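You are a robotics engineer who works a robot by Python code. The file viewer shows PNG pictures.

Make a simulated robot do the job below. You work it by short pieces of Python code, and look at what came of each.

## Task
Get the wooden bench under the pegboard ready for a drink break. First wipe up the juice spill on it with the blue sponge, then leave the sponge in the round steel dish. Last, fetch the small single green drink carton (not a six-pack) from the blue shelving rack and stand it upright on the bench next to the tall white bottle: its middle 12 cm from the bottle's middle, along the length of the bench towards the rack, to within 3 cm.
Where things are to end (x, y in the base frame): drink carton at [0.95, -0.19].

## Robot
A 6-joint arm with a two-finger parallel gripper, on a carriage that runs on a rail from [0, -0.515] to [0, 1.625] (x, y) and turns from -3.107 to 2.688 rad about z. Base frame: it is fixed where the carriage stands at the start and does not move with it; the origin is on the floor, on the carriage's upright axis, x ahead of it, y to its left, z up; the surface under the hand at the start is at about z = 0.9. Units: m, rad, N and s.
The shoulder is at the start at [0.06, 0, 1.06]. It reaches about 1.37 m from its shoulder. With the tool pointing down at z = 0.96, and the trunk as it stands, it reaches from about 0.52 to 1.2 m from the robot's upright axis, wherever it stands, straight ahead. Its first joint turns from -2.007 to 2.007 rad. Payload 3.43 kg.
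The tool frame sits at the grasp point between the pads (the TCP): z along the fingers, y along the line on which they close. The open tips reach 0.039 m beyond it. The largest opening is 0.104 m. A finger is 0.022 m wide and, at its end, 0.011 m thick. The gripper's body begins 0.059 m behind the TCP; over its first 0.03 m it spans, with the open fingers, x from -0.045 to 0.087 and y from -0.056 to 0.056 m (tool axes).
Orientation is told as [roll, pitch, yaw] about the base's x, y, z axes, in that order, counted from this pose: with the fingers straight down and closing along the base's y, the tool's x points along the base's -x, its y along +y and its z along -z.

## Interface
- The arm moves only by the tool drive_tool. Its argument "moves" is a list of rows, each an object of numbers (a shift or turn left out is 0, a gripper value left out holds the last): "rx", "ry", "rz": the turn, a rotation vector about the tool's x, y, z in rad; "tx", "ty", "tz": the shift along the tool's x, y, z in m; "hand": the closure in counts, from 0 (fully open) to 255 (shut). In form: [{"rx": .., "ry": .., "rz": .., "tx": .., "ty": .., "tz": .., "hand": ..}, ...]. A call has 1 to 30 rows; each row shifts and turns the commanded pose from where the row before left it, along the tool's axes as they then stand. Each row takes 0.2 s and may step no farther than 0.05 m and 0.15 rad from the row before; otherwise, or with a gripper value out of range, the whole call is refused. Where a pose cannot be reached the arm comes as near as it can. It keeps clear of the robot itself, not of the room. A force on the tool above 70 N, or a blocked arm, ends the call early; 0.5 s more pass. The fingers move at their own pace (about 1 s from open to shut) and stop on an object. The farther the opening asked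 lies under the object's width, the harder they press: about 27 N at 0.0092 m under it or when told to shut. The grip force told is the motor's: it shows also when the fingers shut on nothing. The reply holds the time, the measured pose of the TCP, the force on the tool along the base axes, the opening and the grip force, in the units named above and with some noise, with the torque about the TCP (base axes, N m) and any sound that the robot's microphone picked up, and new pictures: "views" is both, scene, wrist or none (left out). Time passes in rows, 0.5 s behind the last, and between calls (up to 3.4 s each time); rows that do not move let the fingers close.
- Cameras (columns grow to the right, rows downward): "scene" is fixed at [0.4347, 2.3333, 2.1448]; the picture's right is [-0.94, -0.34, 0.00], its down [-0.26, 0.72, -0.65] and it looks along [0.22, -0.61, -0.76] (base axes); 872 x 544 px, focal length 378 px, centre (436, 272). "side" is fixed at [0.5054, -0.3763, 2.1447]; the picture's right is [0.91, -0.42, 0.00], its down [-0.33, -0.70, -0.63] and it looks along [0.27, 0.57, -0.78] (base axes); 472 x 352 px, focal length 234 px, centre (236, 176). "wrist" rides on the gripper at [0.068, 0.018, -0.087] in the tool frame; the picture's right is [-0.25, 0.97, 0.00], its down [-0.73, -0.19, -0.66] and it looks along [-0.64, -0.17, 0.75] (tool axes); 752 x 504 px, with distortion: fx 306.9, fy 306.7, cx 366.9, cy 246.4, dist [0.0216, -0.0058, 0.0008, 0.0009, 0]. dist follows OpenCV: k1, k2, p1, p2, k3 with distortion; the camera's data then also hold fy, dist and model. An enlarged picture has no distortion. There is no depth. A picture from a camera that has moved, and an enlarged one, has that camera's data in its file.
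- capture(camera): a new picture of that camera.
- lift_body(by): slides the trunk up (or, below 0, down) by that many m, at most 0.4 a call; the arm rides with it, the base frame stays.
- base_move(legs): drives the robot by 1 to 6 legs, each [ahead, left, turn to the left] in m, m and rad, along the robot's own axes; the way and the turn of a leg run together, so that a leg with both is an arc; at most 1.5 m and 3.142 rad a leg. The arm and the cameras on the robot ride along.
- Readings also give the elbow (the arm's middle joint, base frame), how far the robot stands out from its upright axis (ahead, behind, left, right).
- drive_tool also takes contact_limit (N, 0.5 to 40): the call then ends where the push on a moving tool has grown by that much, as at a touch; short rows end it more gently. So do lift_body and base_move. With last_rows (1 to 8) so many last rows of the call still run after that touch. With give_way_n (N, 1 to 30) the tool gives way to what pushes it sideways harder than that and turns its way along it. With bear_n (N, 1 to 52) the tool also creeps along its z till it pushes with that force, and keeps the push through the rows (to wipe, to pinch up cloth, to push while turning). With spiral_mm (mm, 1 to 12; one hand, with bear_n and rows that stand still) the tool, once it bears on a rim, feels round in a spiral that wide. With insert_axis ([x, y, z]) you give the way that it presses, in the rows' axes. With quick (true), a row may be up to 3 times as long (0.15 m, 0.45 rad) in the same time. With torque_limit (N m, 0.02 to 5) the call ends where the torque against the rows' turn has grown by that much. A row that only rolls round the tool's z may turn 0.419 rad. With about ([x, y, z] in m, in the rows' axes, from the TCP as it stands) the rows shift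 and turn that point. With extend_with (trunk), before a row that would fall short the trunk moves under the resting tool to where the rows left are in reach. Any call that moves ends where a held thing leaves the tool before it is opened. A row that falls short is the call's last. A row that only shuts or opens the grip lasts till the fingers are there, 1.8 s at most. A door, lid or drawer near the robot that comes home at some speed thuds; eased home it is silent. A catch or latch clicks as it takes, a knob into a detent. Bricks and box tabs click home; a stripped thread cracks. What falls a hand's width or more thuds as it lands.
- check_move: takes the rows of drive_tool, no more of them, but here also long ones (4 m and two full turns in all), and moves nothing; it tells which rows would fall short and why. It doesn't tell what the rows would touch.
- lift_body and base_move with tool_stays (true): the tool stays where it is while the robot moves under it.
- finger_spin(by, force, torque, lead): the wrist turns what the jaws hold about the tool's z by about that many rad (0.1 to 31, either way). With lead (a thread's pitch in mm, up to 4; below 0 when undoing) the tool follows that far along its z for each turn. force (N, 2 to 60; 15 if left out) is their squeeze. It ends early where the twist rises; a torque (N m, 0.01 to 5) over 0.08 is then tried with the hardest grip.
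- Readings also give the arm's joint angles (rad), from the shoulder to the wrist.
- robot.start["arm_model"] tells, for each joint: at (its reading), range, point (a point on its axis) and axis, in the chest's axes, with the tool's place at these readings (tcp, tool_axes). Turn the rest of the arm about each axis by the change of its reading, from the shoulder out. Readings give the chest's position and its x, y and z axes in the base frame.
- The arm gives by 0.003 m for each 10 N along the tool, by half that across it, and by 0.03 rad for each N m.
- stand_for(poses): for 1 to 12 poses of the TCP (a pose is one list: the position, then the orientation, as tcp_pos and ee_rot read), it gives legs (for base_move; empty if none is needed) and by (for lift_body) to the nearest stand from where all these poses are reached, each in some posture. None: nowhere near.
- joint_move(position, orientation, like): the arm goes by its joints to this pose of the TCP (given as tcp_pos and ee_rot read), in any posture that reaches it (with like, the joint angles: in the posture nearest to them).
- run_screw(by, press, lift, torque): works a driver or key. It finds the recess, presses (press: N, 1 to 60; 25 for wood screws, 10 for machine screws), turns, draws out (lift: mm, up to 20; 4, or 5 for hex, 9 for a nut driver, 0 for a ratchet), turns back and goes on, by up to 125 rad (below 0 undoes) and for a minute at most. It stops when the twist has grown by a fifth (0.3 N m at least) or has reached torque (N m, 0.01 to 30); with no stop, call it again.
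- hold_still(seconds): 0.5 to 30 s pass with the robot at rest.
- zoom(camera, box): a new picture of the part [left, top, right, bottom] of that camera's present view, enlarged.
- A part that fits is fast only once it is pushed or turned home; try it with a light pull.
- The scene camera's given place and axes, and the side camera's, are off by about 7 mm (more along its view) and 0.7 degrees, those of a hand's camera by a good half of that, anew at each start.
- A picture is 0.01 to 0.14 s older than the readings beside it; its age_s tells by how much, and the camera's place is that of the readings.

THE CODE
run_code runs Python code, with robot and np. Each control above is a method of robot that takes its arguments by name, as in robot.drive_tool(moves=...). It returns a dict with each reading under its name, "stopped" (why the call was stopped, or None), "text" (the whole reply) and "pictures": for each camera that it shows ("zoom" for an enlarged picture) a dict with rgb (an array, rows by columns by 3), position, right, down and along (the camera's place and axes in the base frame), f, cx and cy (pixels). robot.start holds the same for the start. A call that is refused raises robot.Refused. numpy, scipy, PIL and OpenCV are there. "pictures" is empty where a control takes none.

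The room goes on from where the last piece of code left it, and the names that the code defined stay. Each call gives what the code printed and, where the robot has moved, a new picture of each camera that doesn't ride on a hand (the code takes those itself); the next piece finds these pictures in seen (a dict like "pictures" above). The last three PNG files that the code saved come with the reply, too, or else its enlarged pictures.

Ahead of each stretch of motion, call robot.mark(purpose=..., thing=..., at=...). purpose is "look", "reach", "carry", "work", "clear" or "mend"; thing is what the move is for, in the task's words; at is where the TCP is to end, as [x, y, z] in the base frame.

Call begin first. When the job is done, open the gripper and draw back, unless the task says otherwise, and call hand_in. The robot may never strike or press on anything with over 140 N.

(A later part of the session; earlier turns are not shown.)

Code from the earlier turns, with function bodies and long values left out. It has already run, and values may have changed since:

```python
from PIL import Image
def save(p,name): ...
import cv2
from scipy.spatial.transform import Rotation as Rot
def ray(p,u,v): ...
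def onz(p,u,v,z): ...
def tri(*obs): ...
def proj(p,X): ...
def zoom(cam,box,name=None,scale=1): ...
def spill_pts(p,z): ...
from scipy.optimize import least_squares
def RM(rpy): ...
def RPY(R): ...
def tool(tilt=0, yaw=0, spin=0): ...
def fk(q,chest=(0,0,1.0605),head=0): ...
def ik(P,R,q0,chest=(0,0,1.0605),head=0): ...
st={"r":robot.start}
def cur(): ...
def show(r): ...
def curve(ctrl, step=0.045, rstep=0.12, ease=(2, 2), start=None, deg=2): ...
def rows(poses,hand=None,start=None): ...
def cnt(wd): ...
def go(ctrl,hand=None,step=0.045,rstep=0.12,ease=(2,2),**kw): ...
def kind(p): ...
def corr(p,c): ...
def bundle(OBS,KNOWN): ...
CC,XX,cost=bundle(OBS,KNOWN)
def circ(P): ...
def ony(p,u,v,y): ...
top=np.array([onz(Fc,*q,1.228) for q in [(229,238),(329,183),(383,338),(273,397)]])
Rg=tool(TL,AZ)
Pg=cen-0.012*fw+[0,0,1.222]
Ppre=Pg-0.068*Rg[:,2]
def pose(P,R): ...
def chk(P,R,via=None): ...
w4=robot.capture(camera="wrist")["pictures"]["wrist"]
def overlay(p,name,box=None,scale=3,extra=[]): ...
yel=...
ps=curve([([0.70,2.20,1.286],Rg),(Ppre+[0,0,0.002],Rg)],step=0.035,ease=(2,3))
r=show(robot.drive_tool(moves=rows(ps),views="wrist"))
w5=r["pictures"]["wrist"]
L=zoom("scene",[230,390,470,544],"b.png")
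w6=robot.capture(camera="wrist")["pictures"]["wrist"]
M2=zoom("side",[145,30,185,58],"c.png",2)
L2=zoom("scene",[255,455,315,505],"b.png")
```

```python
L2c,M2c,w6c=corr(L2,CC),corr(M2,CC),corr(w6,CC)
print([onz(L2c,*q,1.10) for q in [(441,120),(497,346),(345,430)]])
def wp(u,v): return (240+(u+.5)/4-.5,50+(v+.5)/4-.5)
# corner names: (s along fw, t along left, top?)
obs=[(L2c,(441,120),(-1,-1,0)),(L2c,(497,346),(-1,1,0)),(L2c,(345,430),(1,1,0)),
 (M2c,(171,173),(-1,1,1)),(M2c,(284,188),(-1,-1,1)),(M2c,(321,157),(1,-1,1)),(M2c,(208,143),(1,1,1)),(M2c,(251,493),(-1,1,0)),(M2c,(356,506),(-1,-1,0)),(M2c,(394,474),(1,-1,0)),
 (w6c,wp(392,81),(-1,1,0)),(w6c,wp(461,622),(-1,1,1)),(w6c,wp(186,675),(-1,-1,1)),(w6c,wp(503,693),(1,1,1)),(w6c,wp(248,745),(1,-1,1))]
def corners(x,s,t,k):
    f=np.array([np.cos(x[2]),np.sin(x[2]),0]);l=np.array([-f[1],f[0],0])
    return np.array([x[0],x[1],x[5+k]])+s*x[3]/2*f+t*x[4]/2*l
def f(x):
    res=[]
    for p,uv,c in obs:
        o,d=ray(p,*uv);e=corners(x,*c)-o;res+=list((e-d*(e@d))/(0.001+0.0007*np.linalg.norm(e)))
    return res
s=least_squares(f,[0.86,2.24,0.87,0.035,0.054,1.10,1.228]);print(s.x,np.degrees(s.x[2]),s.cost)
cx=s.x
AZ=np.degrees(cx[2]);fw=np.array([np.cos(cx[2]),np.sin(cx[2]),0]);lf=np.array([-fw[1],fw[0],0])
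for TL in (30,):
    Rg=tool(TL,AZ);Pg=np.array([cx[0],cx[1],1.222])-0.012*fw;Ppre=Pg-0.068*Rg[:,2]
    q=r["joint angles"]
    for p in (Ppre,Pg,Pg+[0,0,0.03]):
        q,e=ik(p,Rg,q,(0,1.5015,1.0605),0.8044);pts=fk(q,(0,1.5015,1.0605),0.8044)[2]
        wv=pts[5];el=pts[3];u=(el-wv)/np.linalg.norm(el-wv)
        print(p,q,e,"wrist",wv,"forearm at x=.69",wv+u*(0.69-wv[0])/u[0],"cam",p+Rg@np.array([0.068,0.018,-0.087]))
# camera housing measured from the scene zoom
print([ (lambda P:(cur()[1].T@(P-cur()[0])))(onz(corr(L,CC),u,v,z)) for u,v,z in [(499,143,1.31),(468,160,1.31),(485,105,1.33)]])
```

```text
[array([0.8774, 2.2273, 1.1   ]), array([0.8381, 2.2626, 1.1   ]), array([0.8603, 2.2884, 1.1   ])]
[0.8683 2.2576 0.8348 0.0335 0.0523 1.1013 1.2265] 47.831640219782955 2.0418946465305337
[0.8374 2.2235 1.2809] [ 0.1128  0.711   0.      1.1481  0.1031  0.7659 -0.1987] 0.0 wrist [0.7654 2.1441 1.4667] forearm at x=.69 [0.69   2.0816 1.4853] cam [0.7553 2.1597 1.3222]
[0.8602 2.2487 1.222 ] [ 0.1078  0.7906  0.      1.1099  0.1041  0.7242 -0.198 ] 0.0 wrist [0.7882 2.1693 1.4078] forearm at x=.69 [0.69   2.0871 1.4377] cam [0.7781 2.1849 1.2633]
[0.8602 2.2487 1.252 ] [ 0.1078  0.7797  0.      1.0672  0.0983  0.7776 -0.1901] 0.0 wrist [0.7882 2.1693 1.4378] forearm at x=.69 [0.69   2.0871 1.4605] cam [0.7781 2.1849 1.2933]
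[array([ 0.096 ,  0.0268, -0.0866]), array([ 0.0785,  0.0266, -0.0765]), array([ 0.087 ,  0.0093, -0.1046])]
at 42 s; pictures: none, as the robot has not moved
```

```python
c2=np.array([cx[0],cx[1],0])
Rg=tool(27,AZ);Pg=c2-0.011*fw+[0,0,1.225]
ctrl=[(c2-0.078*fw+[0,0,1.255],tool(29,AZ)),(c2-0.05*fw+[0,0,1.24],Rg),(Pg,Rg)]
ps=curve(ctrl,step=0.022,ease=(1,2))
def audit(ps,q):
    for p,R_ in ps:
        q,e=ik(p,R_,q,(0,1.5015,1.0605),0.8044);pts=fk(q,(0,1.5015,1.0605),0.8044)[2]
        seg=np.linspace(pts[5],pts[4],40)
        db=np.min(np.hypot(seg[:,0]-0.695,seg[:,2]-1.545))
        cam=p+R_@np.array([0.087,0.018,-0.062])
        tip=p+0.039*R_[:,2]
        print(p,"q1 %.2f"%q[0],e,"axis-beam %.3f"%db,"camlow",cam,"tip along %.3f lat %.3f z %.3f"%((tip-c2)@fw,(tip-c2)@lf,tip[2]))
    return q
qq=audit([cur()]+ps,r["joint angles"])
ex=curve([(Pg+[0,0,0.02],Rg),(Pg+[-0.06,0.005,0.02],Rg),([0.56,2.25,1.245],Rg)],start=(Pg,Rg),step=0.04)
print();audit(ex,qq)
print(robot.check_move(moves=rows(ps+ex))["text"])
```

```text
[0.7659 2.2079 1.2831] q1 0.08 0.0 axis-beam 0.066 camlow [0.6839 2.1378 1.2932] tip along -0.086 lat 0.043 z 1.249
[0.7744 2.2066 1.2783] q1 0.09 0.0 axis-beam 0.066 camlow [0.692  2.1371 1.2887] tip along -0.081 lat 0.036 z 1.244
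[0.7914 2.2047 1.2686] q1 0.10 0.0 axis-beam 0.066 camlow [0.7082 2.1364 1.2798] tip along -0.072 lat 0.022 z 1.235
[0.8084 2.2045 1.2585] q1 0.11 0.0 axis-beam 0.067 camlow [0.7244 2.1373 1.2707] tip along -0.061 lat 0.009 z 1.224
[0.8243 2.2092 1.2483] q1 0.11 0.0 axis-beam 0.069 camlow [0.7399 2.1428 1.262 ] tip along -0.047 lat 0.000 z 1.214
[0.8363 2.2223 1.2398] q1 0.11 0.0 axis-beam 0.073 camlow [0.752  2.156  1.2549] tip along -0.030 lat 0.000 z 1.205
[0.8486 2.2358 1.2322] q1 0.11 0.0 axis-beam 0.077 camlow [0.7643 2.1696 1.2478] tip along -0.012 lat 0.000 z 1.197
[0.8568 2.2449 1.2274] q1 0.11 0.0 axis-beam 0.081 camlow [0.7725 2.1787 1.2431] tip along 0.001 lat 0.000 z 1.193
[0.8609 2.2494 1.225 ] q1 0.11 0.0 axis-beam 0.083 camlow [0.7766 2.1832 1.2407] tip along 0.007 lat 0.000 z 1.190

[0.8568 2.2498 1.237 ] q1 0.10 0.0 axis-beam 0.076 camlow [0.7725 2.1835 1.2528] tip along 0.004 lat 0.003 z 1.202
[0.8329 2.2518 1.245 ] q1 0.09 0.0 axis-beam 0.073 camlow [0.7486 2.1855 1.2607] tip along -0.010 lat 0.022 z 1.210
[0.7939 2.2528 1.245 ] q1 0.06 0.0 axis-beam 0.082 camlow [0.7096 2.1866 1.2607] tip along -0.036 lat 0.052 z 1.210
[0.7549 2.2527 1.245 ] q1 0.03 0.0 axis-beam 0.097 camlow [0.6706 2.1865 1.2607] tip along -0.062 lat 0.081 z 1.210
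[0.7159 2.2524 1.245 ] q1 -0.00 0.0 axis-beam 0.115 camlow [0.6317 2.1862 1.2607] tip along -0.088 lat 0.109 z 1.210
[0.6769 2.2519 1.245 ] q1 -0.03 0.0 axis-beam 0.137 camlow [0.5927 2.1857 1.2607] tip along -0.115 lat 0.138 z 1.210
[0.638  2.2513 1.245 ] q1 -0.07 0.0 axis-beam 0.164 camlow [0.5537 2.1851 1.2607] tip along -0.142 lat 0.166 z 1.210
[0.599  2.2507 1.245 ] q1 -0.11 0.0 axis-beam 0.195 camlow [0.5147 2.1845 1.2607] tip along -0.168 lat 0.195 z 1.210
[0.573  2.2502 1.245 ] q1 -0.13 0.0 axis-beam 0.217 camlow [0.4887 2.184  1.2607] tip along -0.186 lat 0.214 z 1.210
[0.56  2.25  1.245] q1 -0.15 0.0 axis-beam 0.228 camlow [0.4757 2.1838 1.2607] tip along -0.195 lat 0.223 z 1.210
every row is in reach
at 42 s; pictures: scene, side
```

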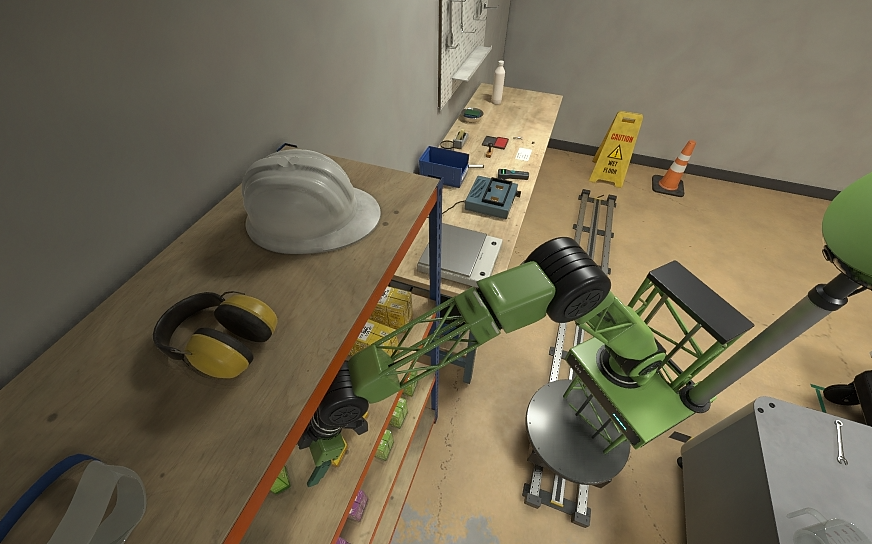

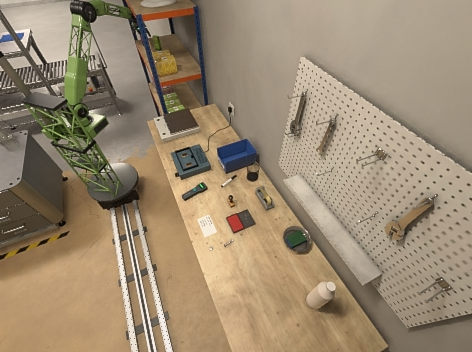

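```python
robot.mark(purpose="reach",thing="green drink carton",at=Pg.tolist())
ctrl=[(c2-0.082*fw+0.008*lf+[0,0,1.245],tool(29,AZ)),(c2-0.055*fw+[0,0,1.236],Rg),(Pg,Rg)]
r=go(ctrl,step=0.02,ease=(1,2),views="wrist")
w7=r["pictures"]["wrist"]
top=np.array([corners(cx,s_,t_,1) for s_,t_ in [(1,-1),(-1,-1),(-1,1),(1,1)]])
overlay(w7,"a.png",[100,0,650,400],2)
M=zoom("side",[120,5,190,65],"c.png",2)
```

```text
stopped: None | t 43.9 tcp [0.86, 2.2493, 1.2252] rot [-0.006, -0.466, 0.84] F [-0.1, -0.4, -0.2] M [-0.03, -0.03, 0.02] w 0.0848 ff 0.0 q [0.105, 0.808, 0.0, 1.054, 0.077, 0.815, -0.176] base [0.0025, 1.5022, 0.803] chest [-0.0001, 1.5016, 1.0605]
at 44 s; pictures: scene, side, a.png, c.png
```

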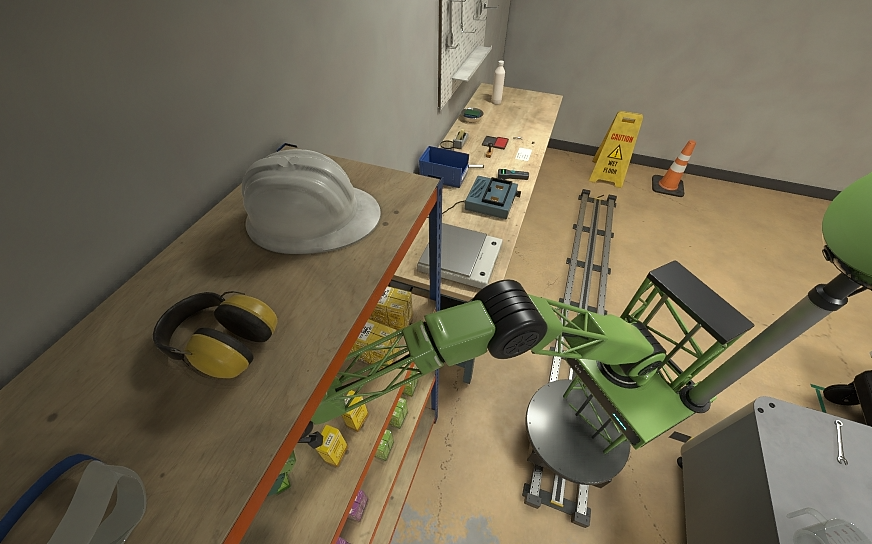

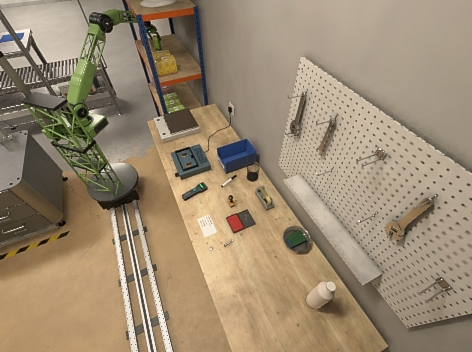

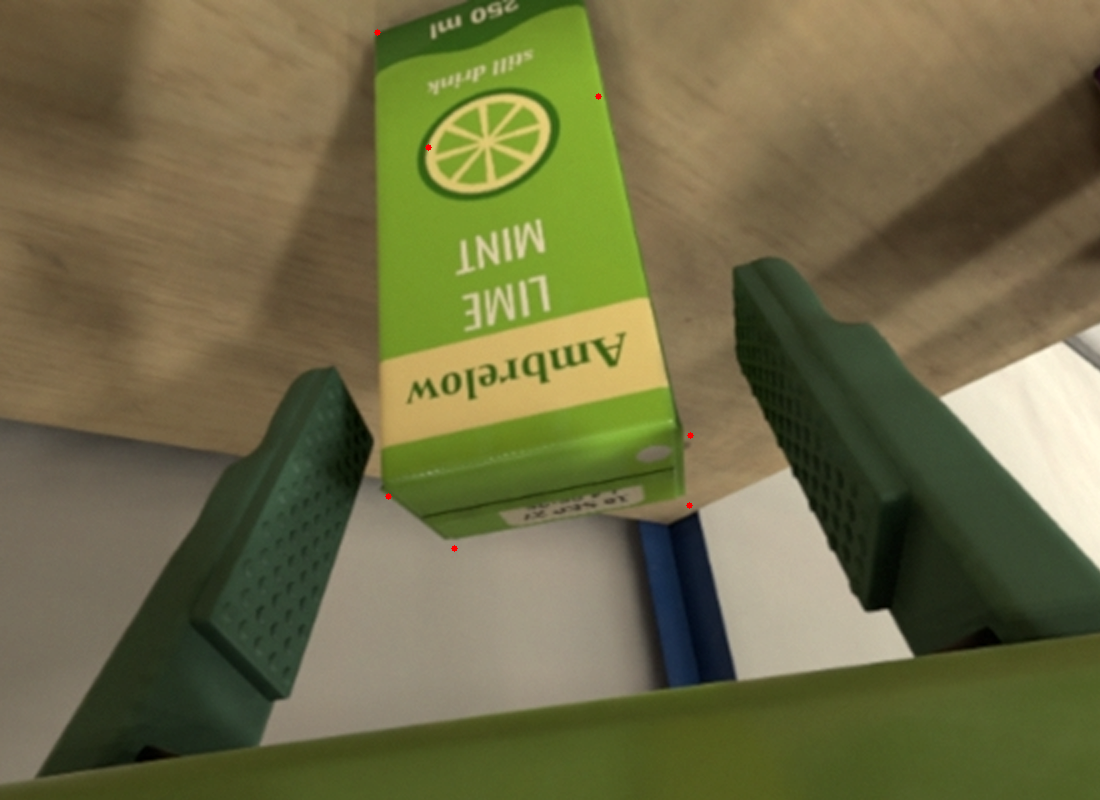

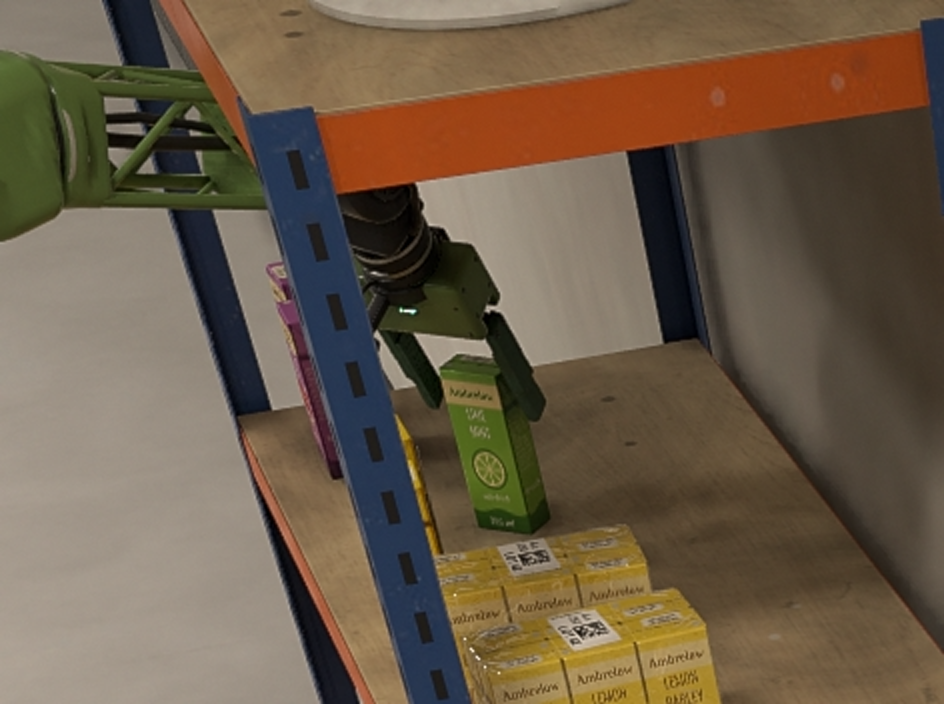

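```python
r=show(robot.drive_tool(moves=[dict(hand=cnt(0.046))],views="wrist"))
w8=r["pictures"]["wrist"];overlay(w8,"a.png",[100,0,650,400],2)
```

```text
stopped: None | t 44.7 tcp [0.8598, 2.2491, 1.2254] rot [-0.006, -0.47, 0.84] F [-0.1, -0.7, 0.8] M [-0.03, 0.01, -0.01] w 0.0541 ff 21.4 q [0.105, 0.808, 0.0, 1.054, 0.079, 0.817, -0.176] base [0.0025, 1.5022, 0.803] chest [-0.0002, 1.5015, 1.0605]
at 45 s; pictures: scene, side, a.png
```

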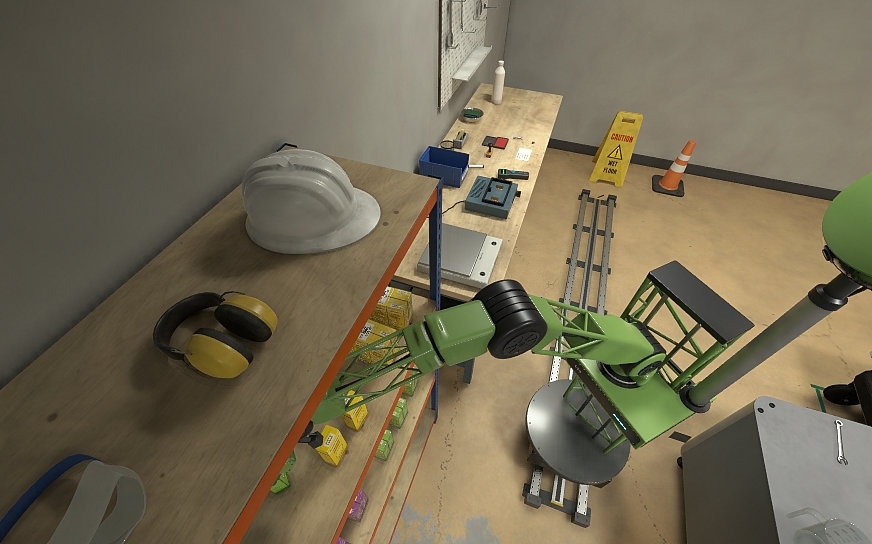

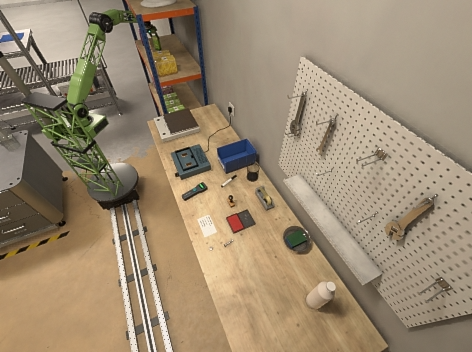

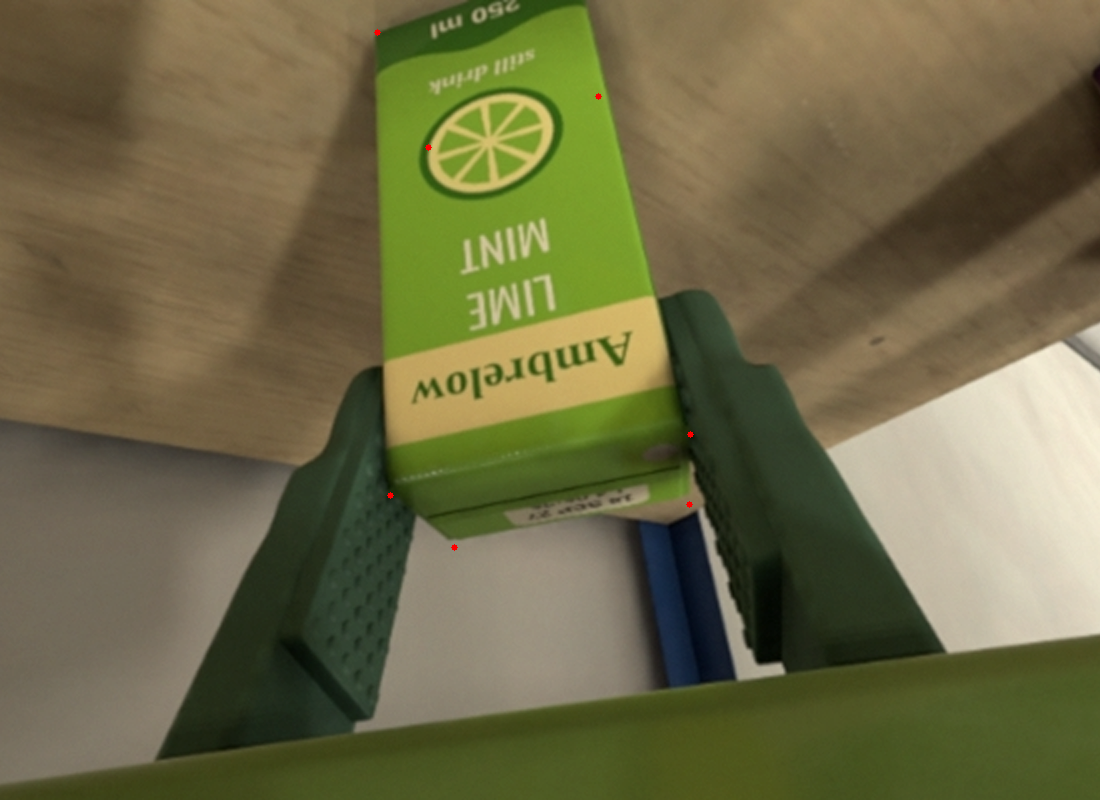

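```python
Pgr,Rgr=cur()
off=Rgr.T@(np.array([cx[0],cx[1],1.1005])-Pgr);print("carton foot in tool frame",off)
robot.mark(purpose="carry",thing="green drink carton",at=[0.57,2.24,1.243])
r=go([(Pgr+[0,0,0.018],Rgr),(Pgr+[-0.03,0.006,0.018],Rgr),([0.68,2.258,1.243],Rgr),([0.57,2.24,1.243],Rgr)],step=0.035,ease=(4,3),views="wrist")
save(r["pictures"]["wrist"],"a.png")
L=zoom("scene",[250,270,470,544],"b.png")
```

```text
carton foot in tool frame [0.0459 0.0001 0.1168]
stopped: None | t 47.8 tcp [0.5714, 2.2422, 1.2426] rot [-0.006, -0.468, 0.837] F [-0.5, 0.4, -3.2] M [-0.06, 0.06, -0.01] w 0.0541 ff 20.8 q [-0.129, 0.496, 0.0, 1.648, -0.098, 0.536, 0.169] base [0.0024, 1.5022, 0.803] chest [-0.0002, 1.5017, 1.0605]
at 48 s; pictures: scene, side, a.png, b.png
```

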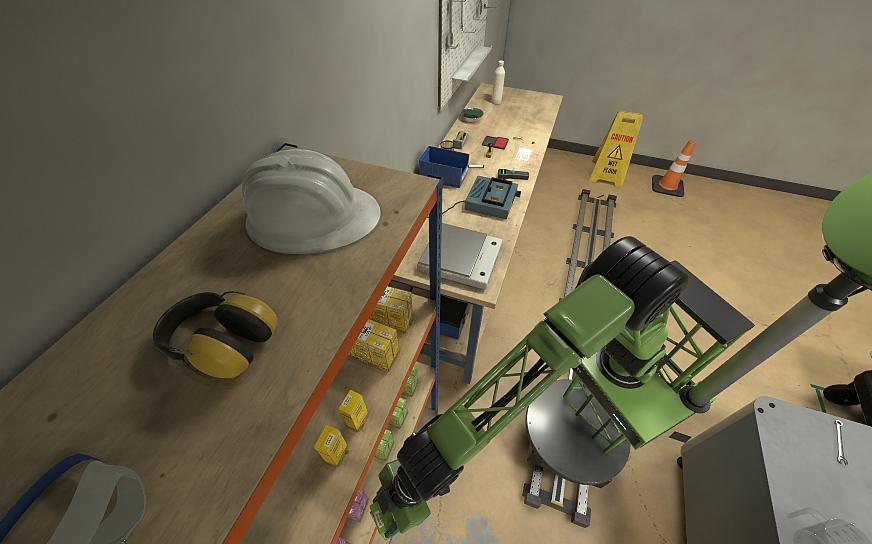

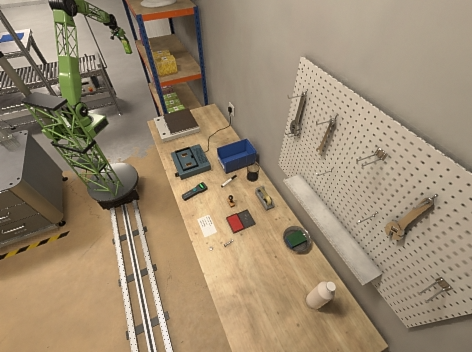

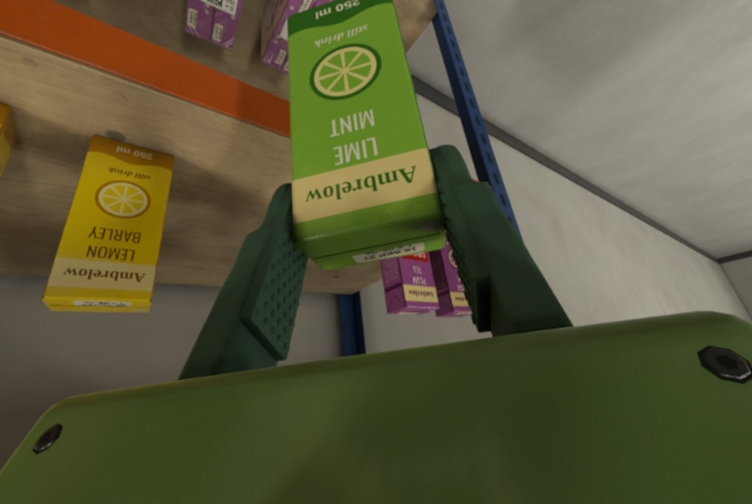

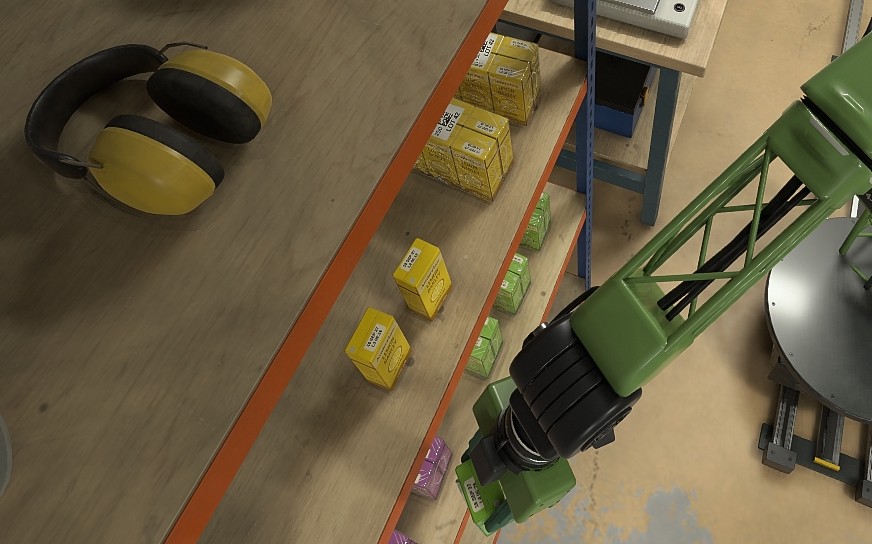

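```python
robot.mark(purpose="carry",thing="green drink carton",at=[0.93,0.0,1.243])
h=0.803;D1,D2=0.78,0.82
r=show(robot.base_move(legs=[[-D1*np.sin(h),-D1*np.cos(h),0],[-D2*np.sin(h/2),-D2*np.cos(h/2),-h]]))
print(r["text"][-200:])
w9=robot.capture(camera="wrist")["pictures"]["wrist"];save(w9,"a.png")
I2=zoom("side",[290,270,350,320],"c.png",2)
K2=zoom("scene",[430,20,530,130],"b.png")
```

```text
stopped: None | t 56.2 tcp [0.9338, 0.0012, 1.2431] rot [-0.007, -0.467, 0.008] F [0.2, 1.3, -3.5] M [-0.01, 0.02, -0.01] w 0.0536 ff 21.0 q [-0.129, 0.496, 0.0, 1.648, -0.098, 0.536, 0.169] base [0.0038, -0.0775, -0.027] chest [0.0001, -0.0787, 1.0602]
0.0038, -0.0775, -0.027]
stands out: [0.955, 0.295, 1.936, 0.67]
chest position: [0.0001, -0.0787, 1.0602]
chest axes: [[0.9997, -0.0248, 0.0], [0.0248, 0.9997, 0.0], [0.0, 0.0, 1.0]]
cut short: leg 2
at 56 s; pictures: scene, side, a.png, c.png, b.png
```

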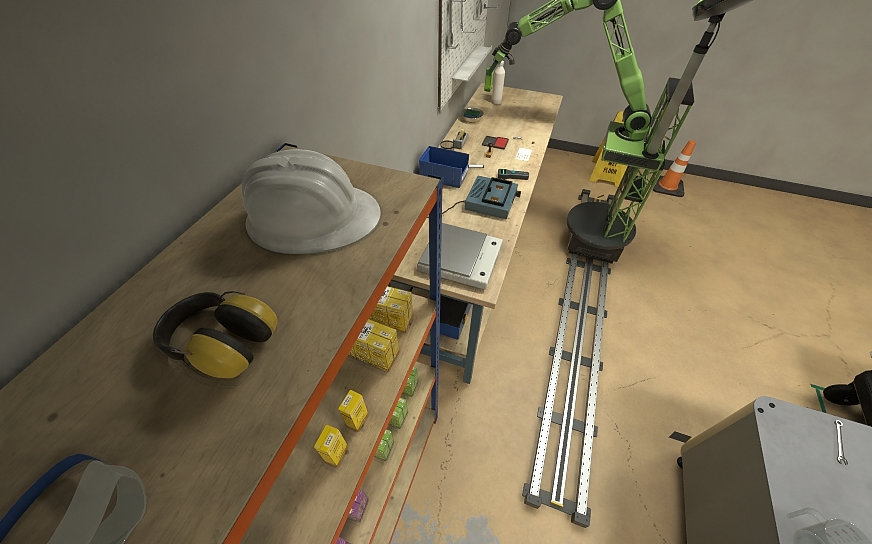

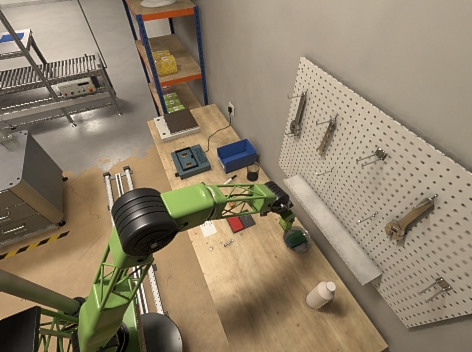

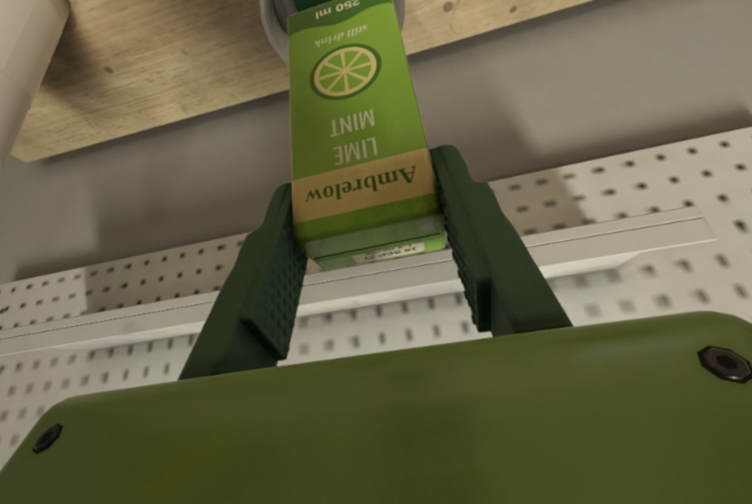

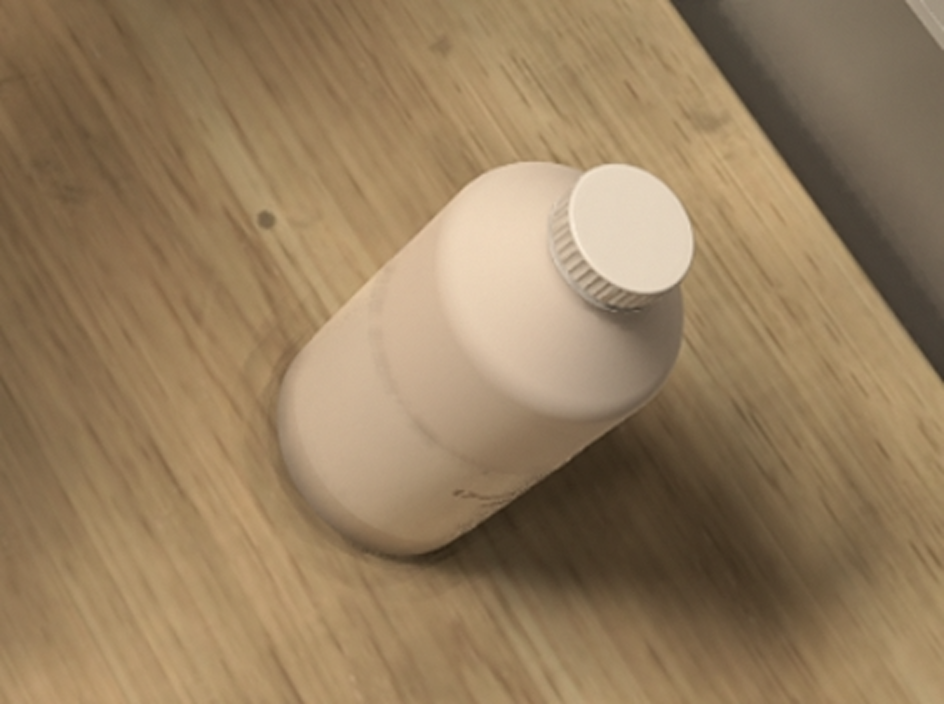

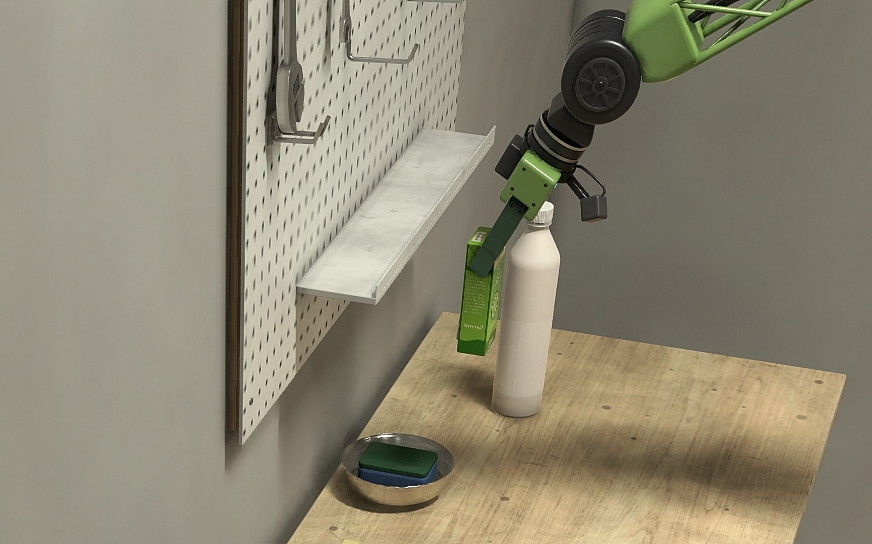

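```python
Rp=Rot.from_euler("z",-0.84).as_matrix()@Rgr
Pp=np.array([0.95,-0.193,0.902])-Rp@off;print(Pp)
robot.mark(purpose="carry",thing="green drink carton",at=Pp.tolist())
r=go([([0.93,-0.17,1.17],Rp),(Pp+[0,0,0.07],Rp),(Pp+[0,0,0.008],Rp)],step=0.035,ease=(3,4))
ps=[(Pp+[0,0,dz],Rp) for dz in (0.005,0.002,0.0,-0.002,-0.004)]
r=show(robot.drive_tool(moves=rows(ps),contact_limit=3.0,views="wrist"))
save(r["pictures"]["wrist"],"a.png")
L=zoom("scene",[455,55,545,125],"b.png")
```

```text
[ 0.938  -0.1924  1.0269]
stopped: None | t 59.3 tcp [0.938, -0.1939, 1.0356] rot [-0.005, -0.467, 0.001] F [-1.1, -0.3, -2.7] M [0.01, 0.01, 0.02] w 0.0536 ff 20.6 q [0.119, 0.686, 0.0, 1.803, 0.309, 0.197, -0.431] base [0.0038, -0.0777, -0.027] chest [0.0001, -0.0789, 1.0602]
stopped: stopped in row 4: the force on the tool changed by as much as was asked; the commanded pose now lies on the row's line, as far along as the tool got | t 60.6 tcp [0.9388, -0.1926, 1.0276] rot [-0.005, -0.467, 0.001] F [-0.1, 0.1, -2.0] M [0.01, 0.06, -0.01] w 0.0536 ff 20.9 q [0.115, 0.695, 0.0, 1.806, 0.323, 0.185, -0.443] base [0.0038, -0.0777, -0.027] chest [0.0002, -0.0789, 1.0602]
at 61 s; pictures: scene, side, a.png, b.png
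```

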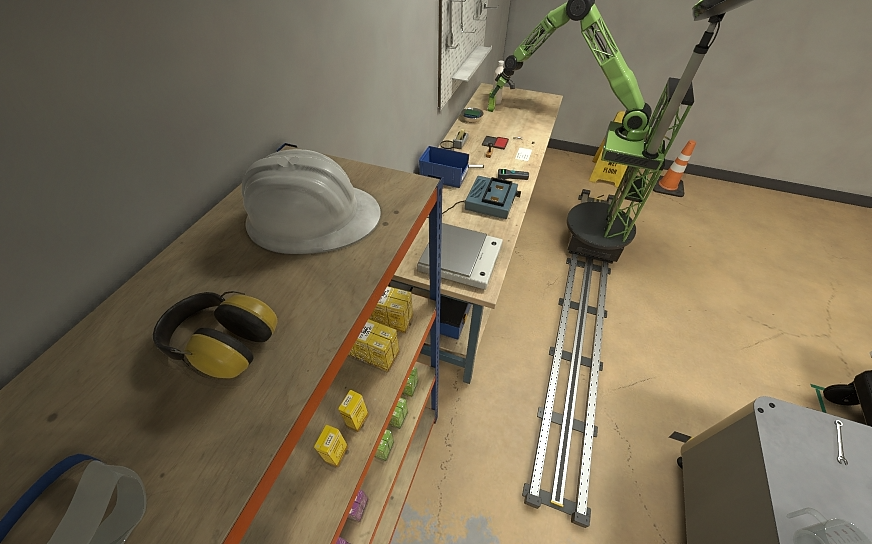

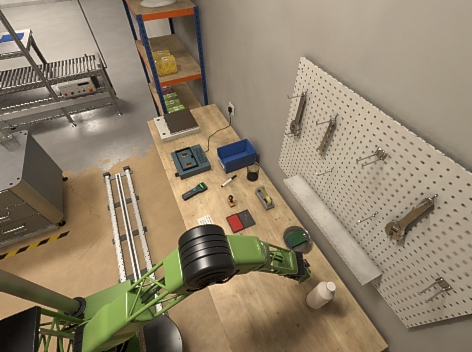

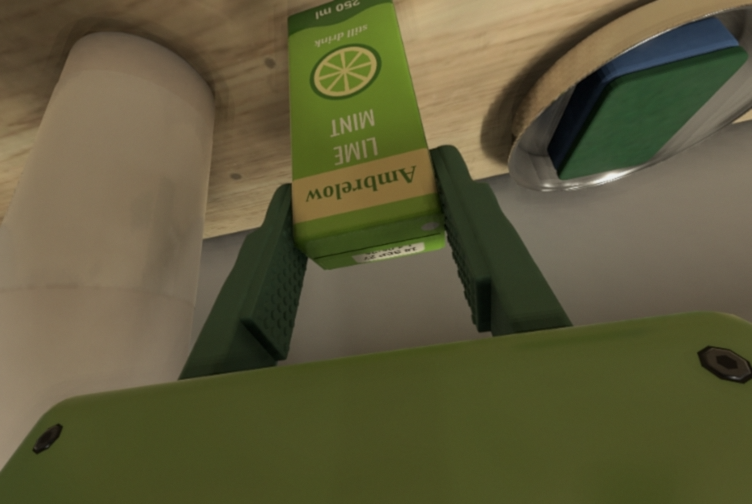

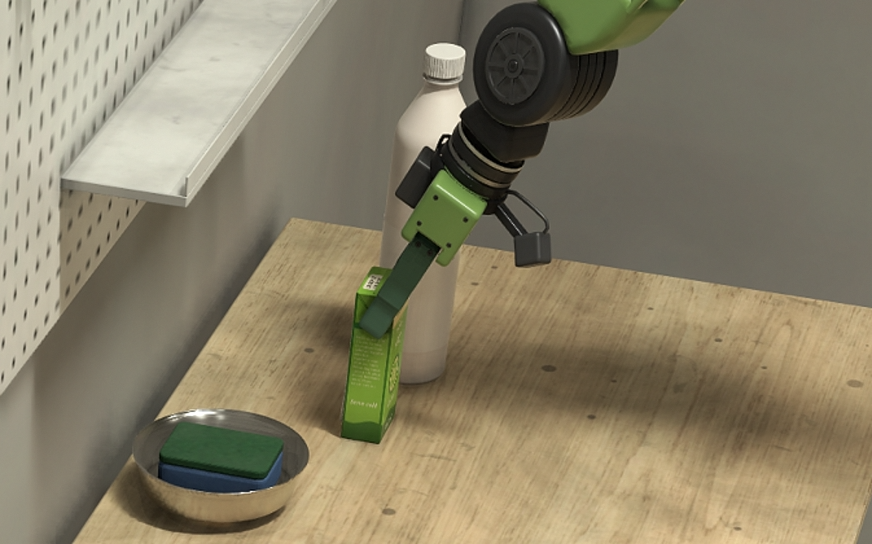

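```python
P,R=cur();P1=P+[0,0,-0.0007]
Pe=np.array([0.83,-0.175,1.2])
robot.mark(purpose="clear",thing="green drink carton",at=Pe.tolist())
ps=curve([(P1-0.07*R[:,2],R),(P1-0.11*R[:,2],R),(Pe,tool(20))],start=(P1,R),step=0.035,ease=(3,3))
q=st["r"]["joint angles"]
for p,R_ in ps:
    q,e=ik(p,R_,q,(0,-0.0789,1.0602),-0.0248)
print(q,e)
rw=rows([(P1,R)])+[dict(hand=cnt(0.082))]+rows(ps,start=(P1,R))
r=show(robot.drive_tool(moves=rw,views="wrist"))
save(r["pictures"]["wrist"],"a.png");w10=r["pictures"]["wrist"]
L=zoom("scene",[455,55,565,145],"b.png")
M=zoom("side",[270,220,360,315],"c.png",2)
```

```text
[ 0.1101  0.4245  0.      1.8657  0.0948  0.5071 -0.2099] 0.0
stopped: None | t 63.7 tcp [0.827, -0.1721, 1.198] rot [-0.007, -0.358, -0.001] F [-1.1, 0.0, -0.4] M [-0.02, 0.01, 0.0] w 0.0816 ff 0.1 q [0.105, 0.421, 0.0, 1.878, 0.082, 0.489, -0.194] base [0.0038, -0.0777, -0.027] chest [0.0002, -0.0789, 1.0602]
at 64 s; pictures: scene, side, a.png, b.png, c.png
```

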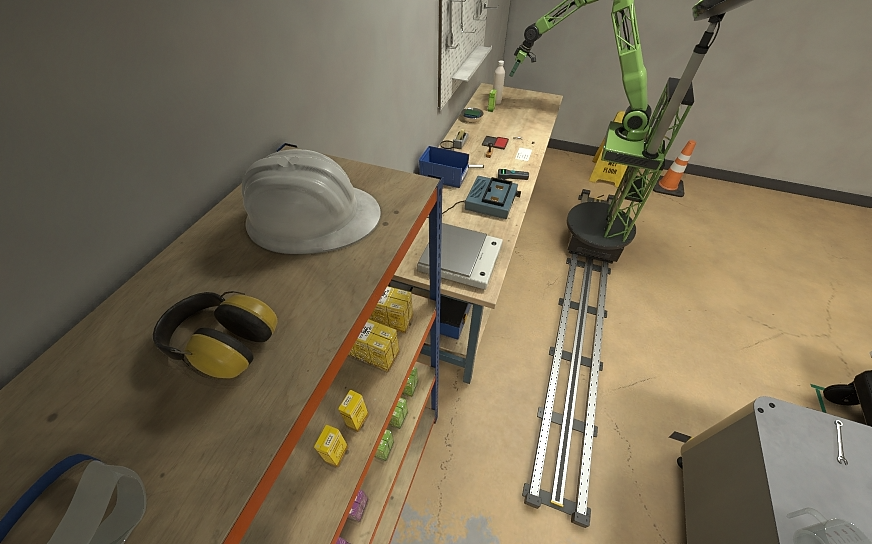

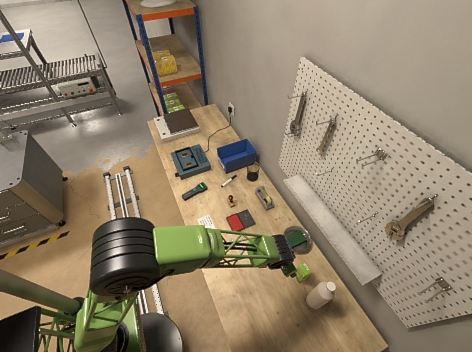

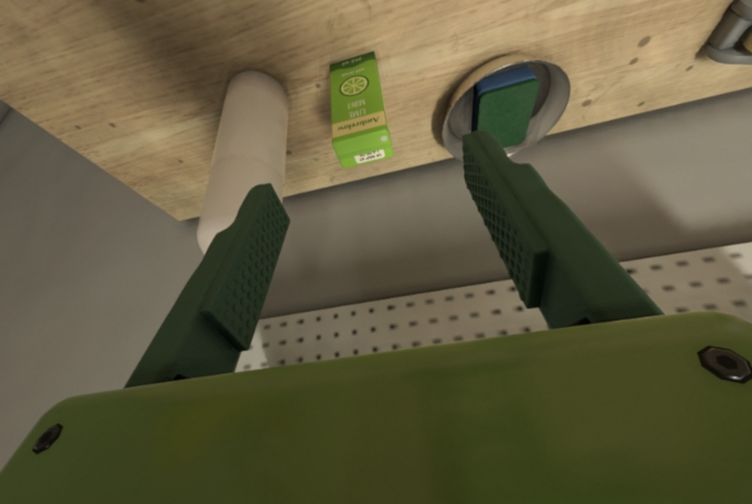

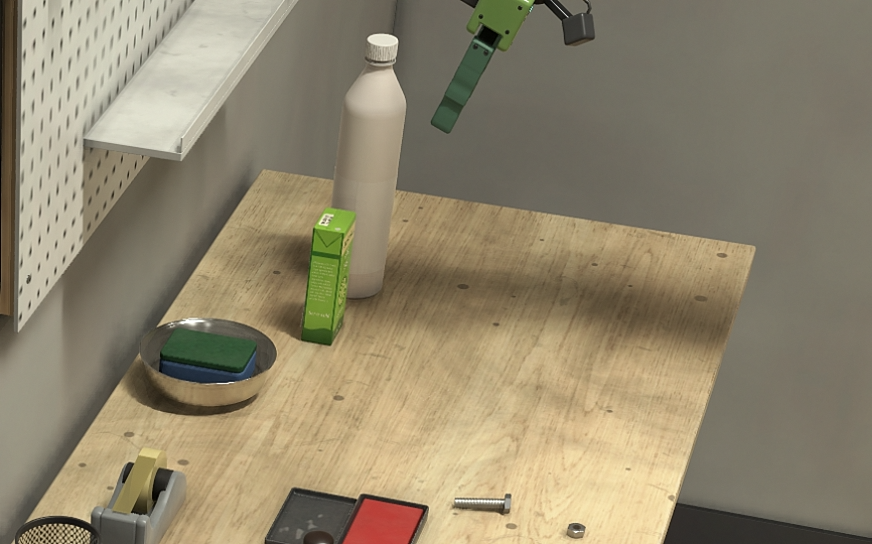

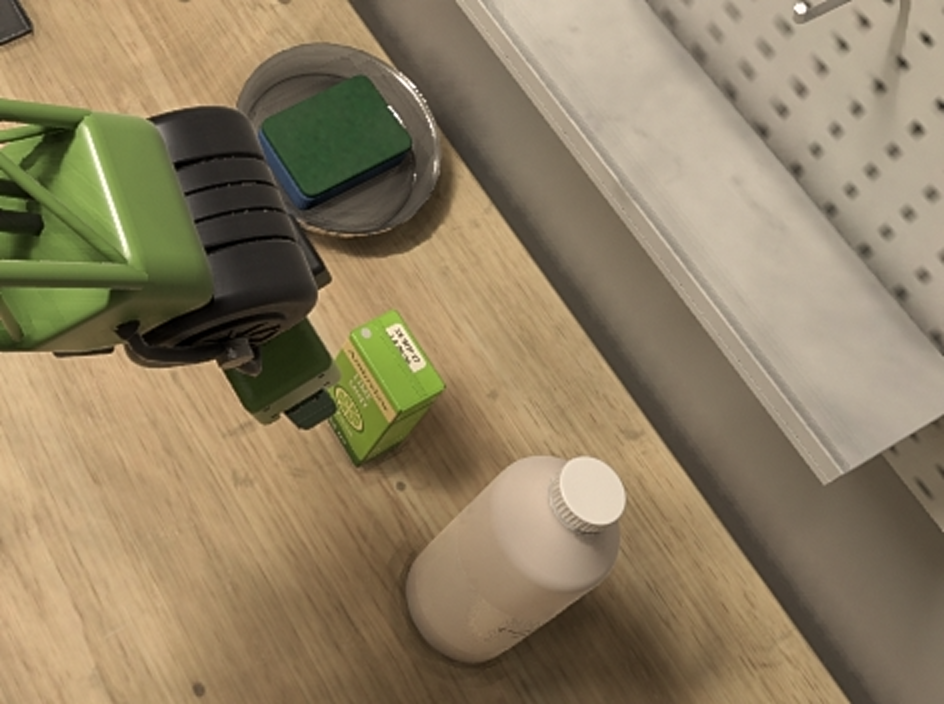

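```python
Mc,Lc=corr(M,CC),corr(L,CC)
ct,e1=tri((Mc,397,364),(Lc,334,220));bt,e2=tri((Mc,593,491),(Lc,381,40))
print("carton top",ct,e1,"bottle cap",bt,e2,"diff",ct-bt)
_=zoom("scene",[512,112,562,144],"b.png")
_=zoom("side",[200,255,260,305],"c.png",2)
```

```text
carton top [ 0.953  -0.1934  1.0228] [0.0009, 0.0009] bottle cap [ 0.9502 -0.3148  1.1661] [0.0001, 0.0001] diff [ 0.0028  0.1214 -0.1433]
at 64 s; pictures: b.png, c.png
```

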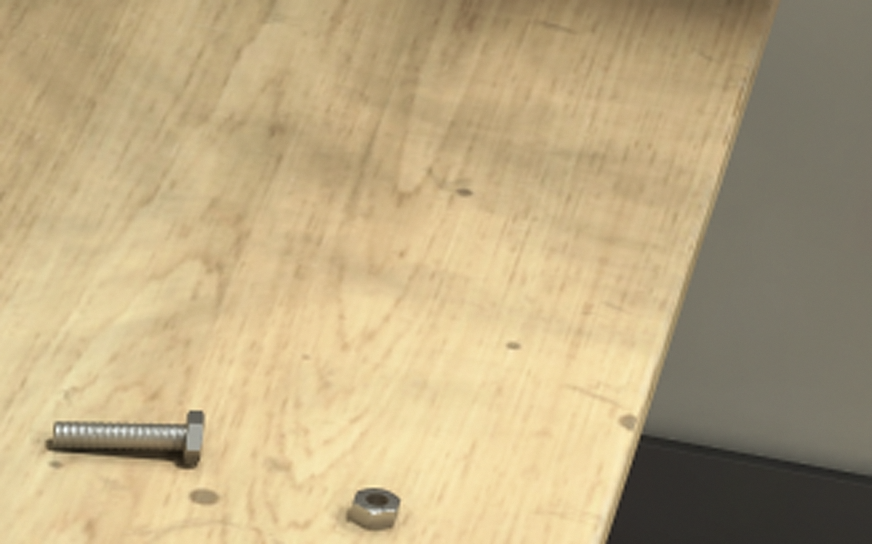

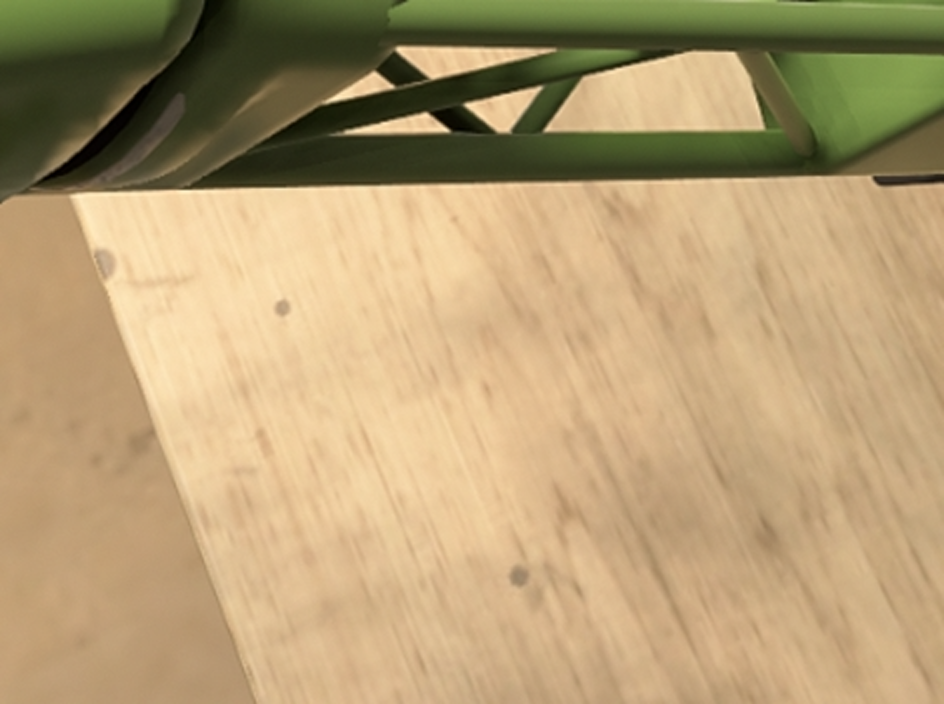

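Request:
hand_in()

```text
Handed in.
```

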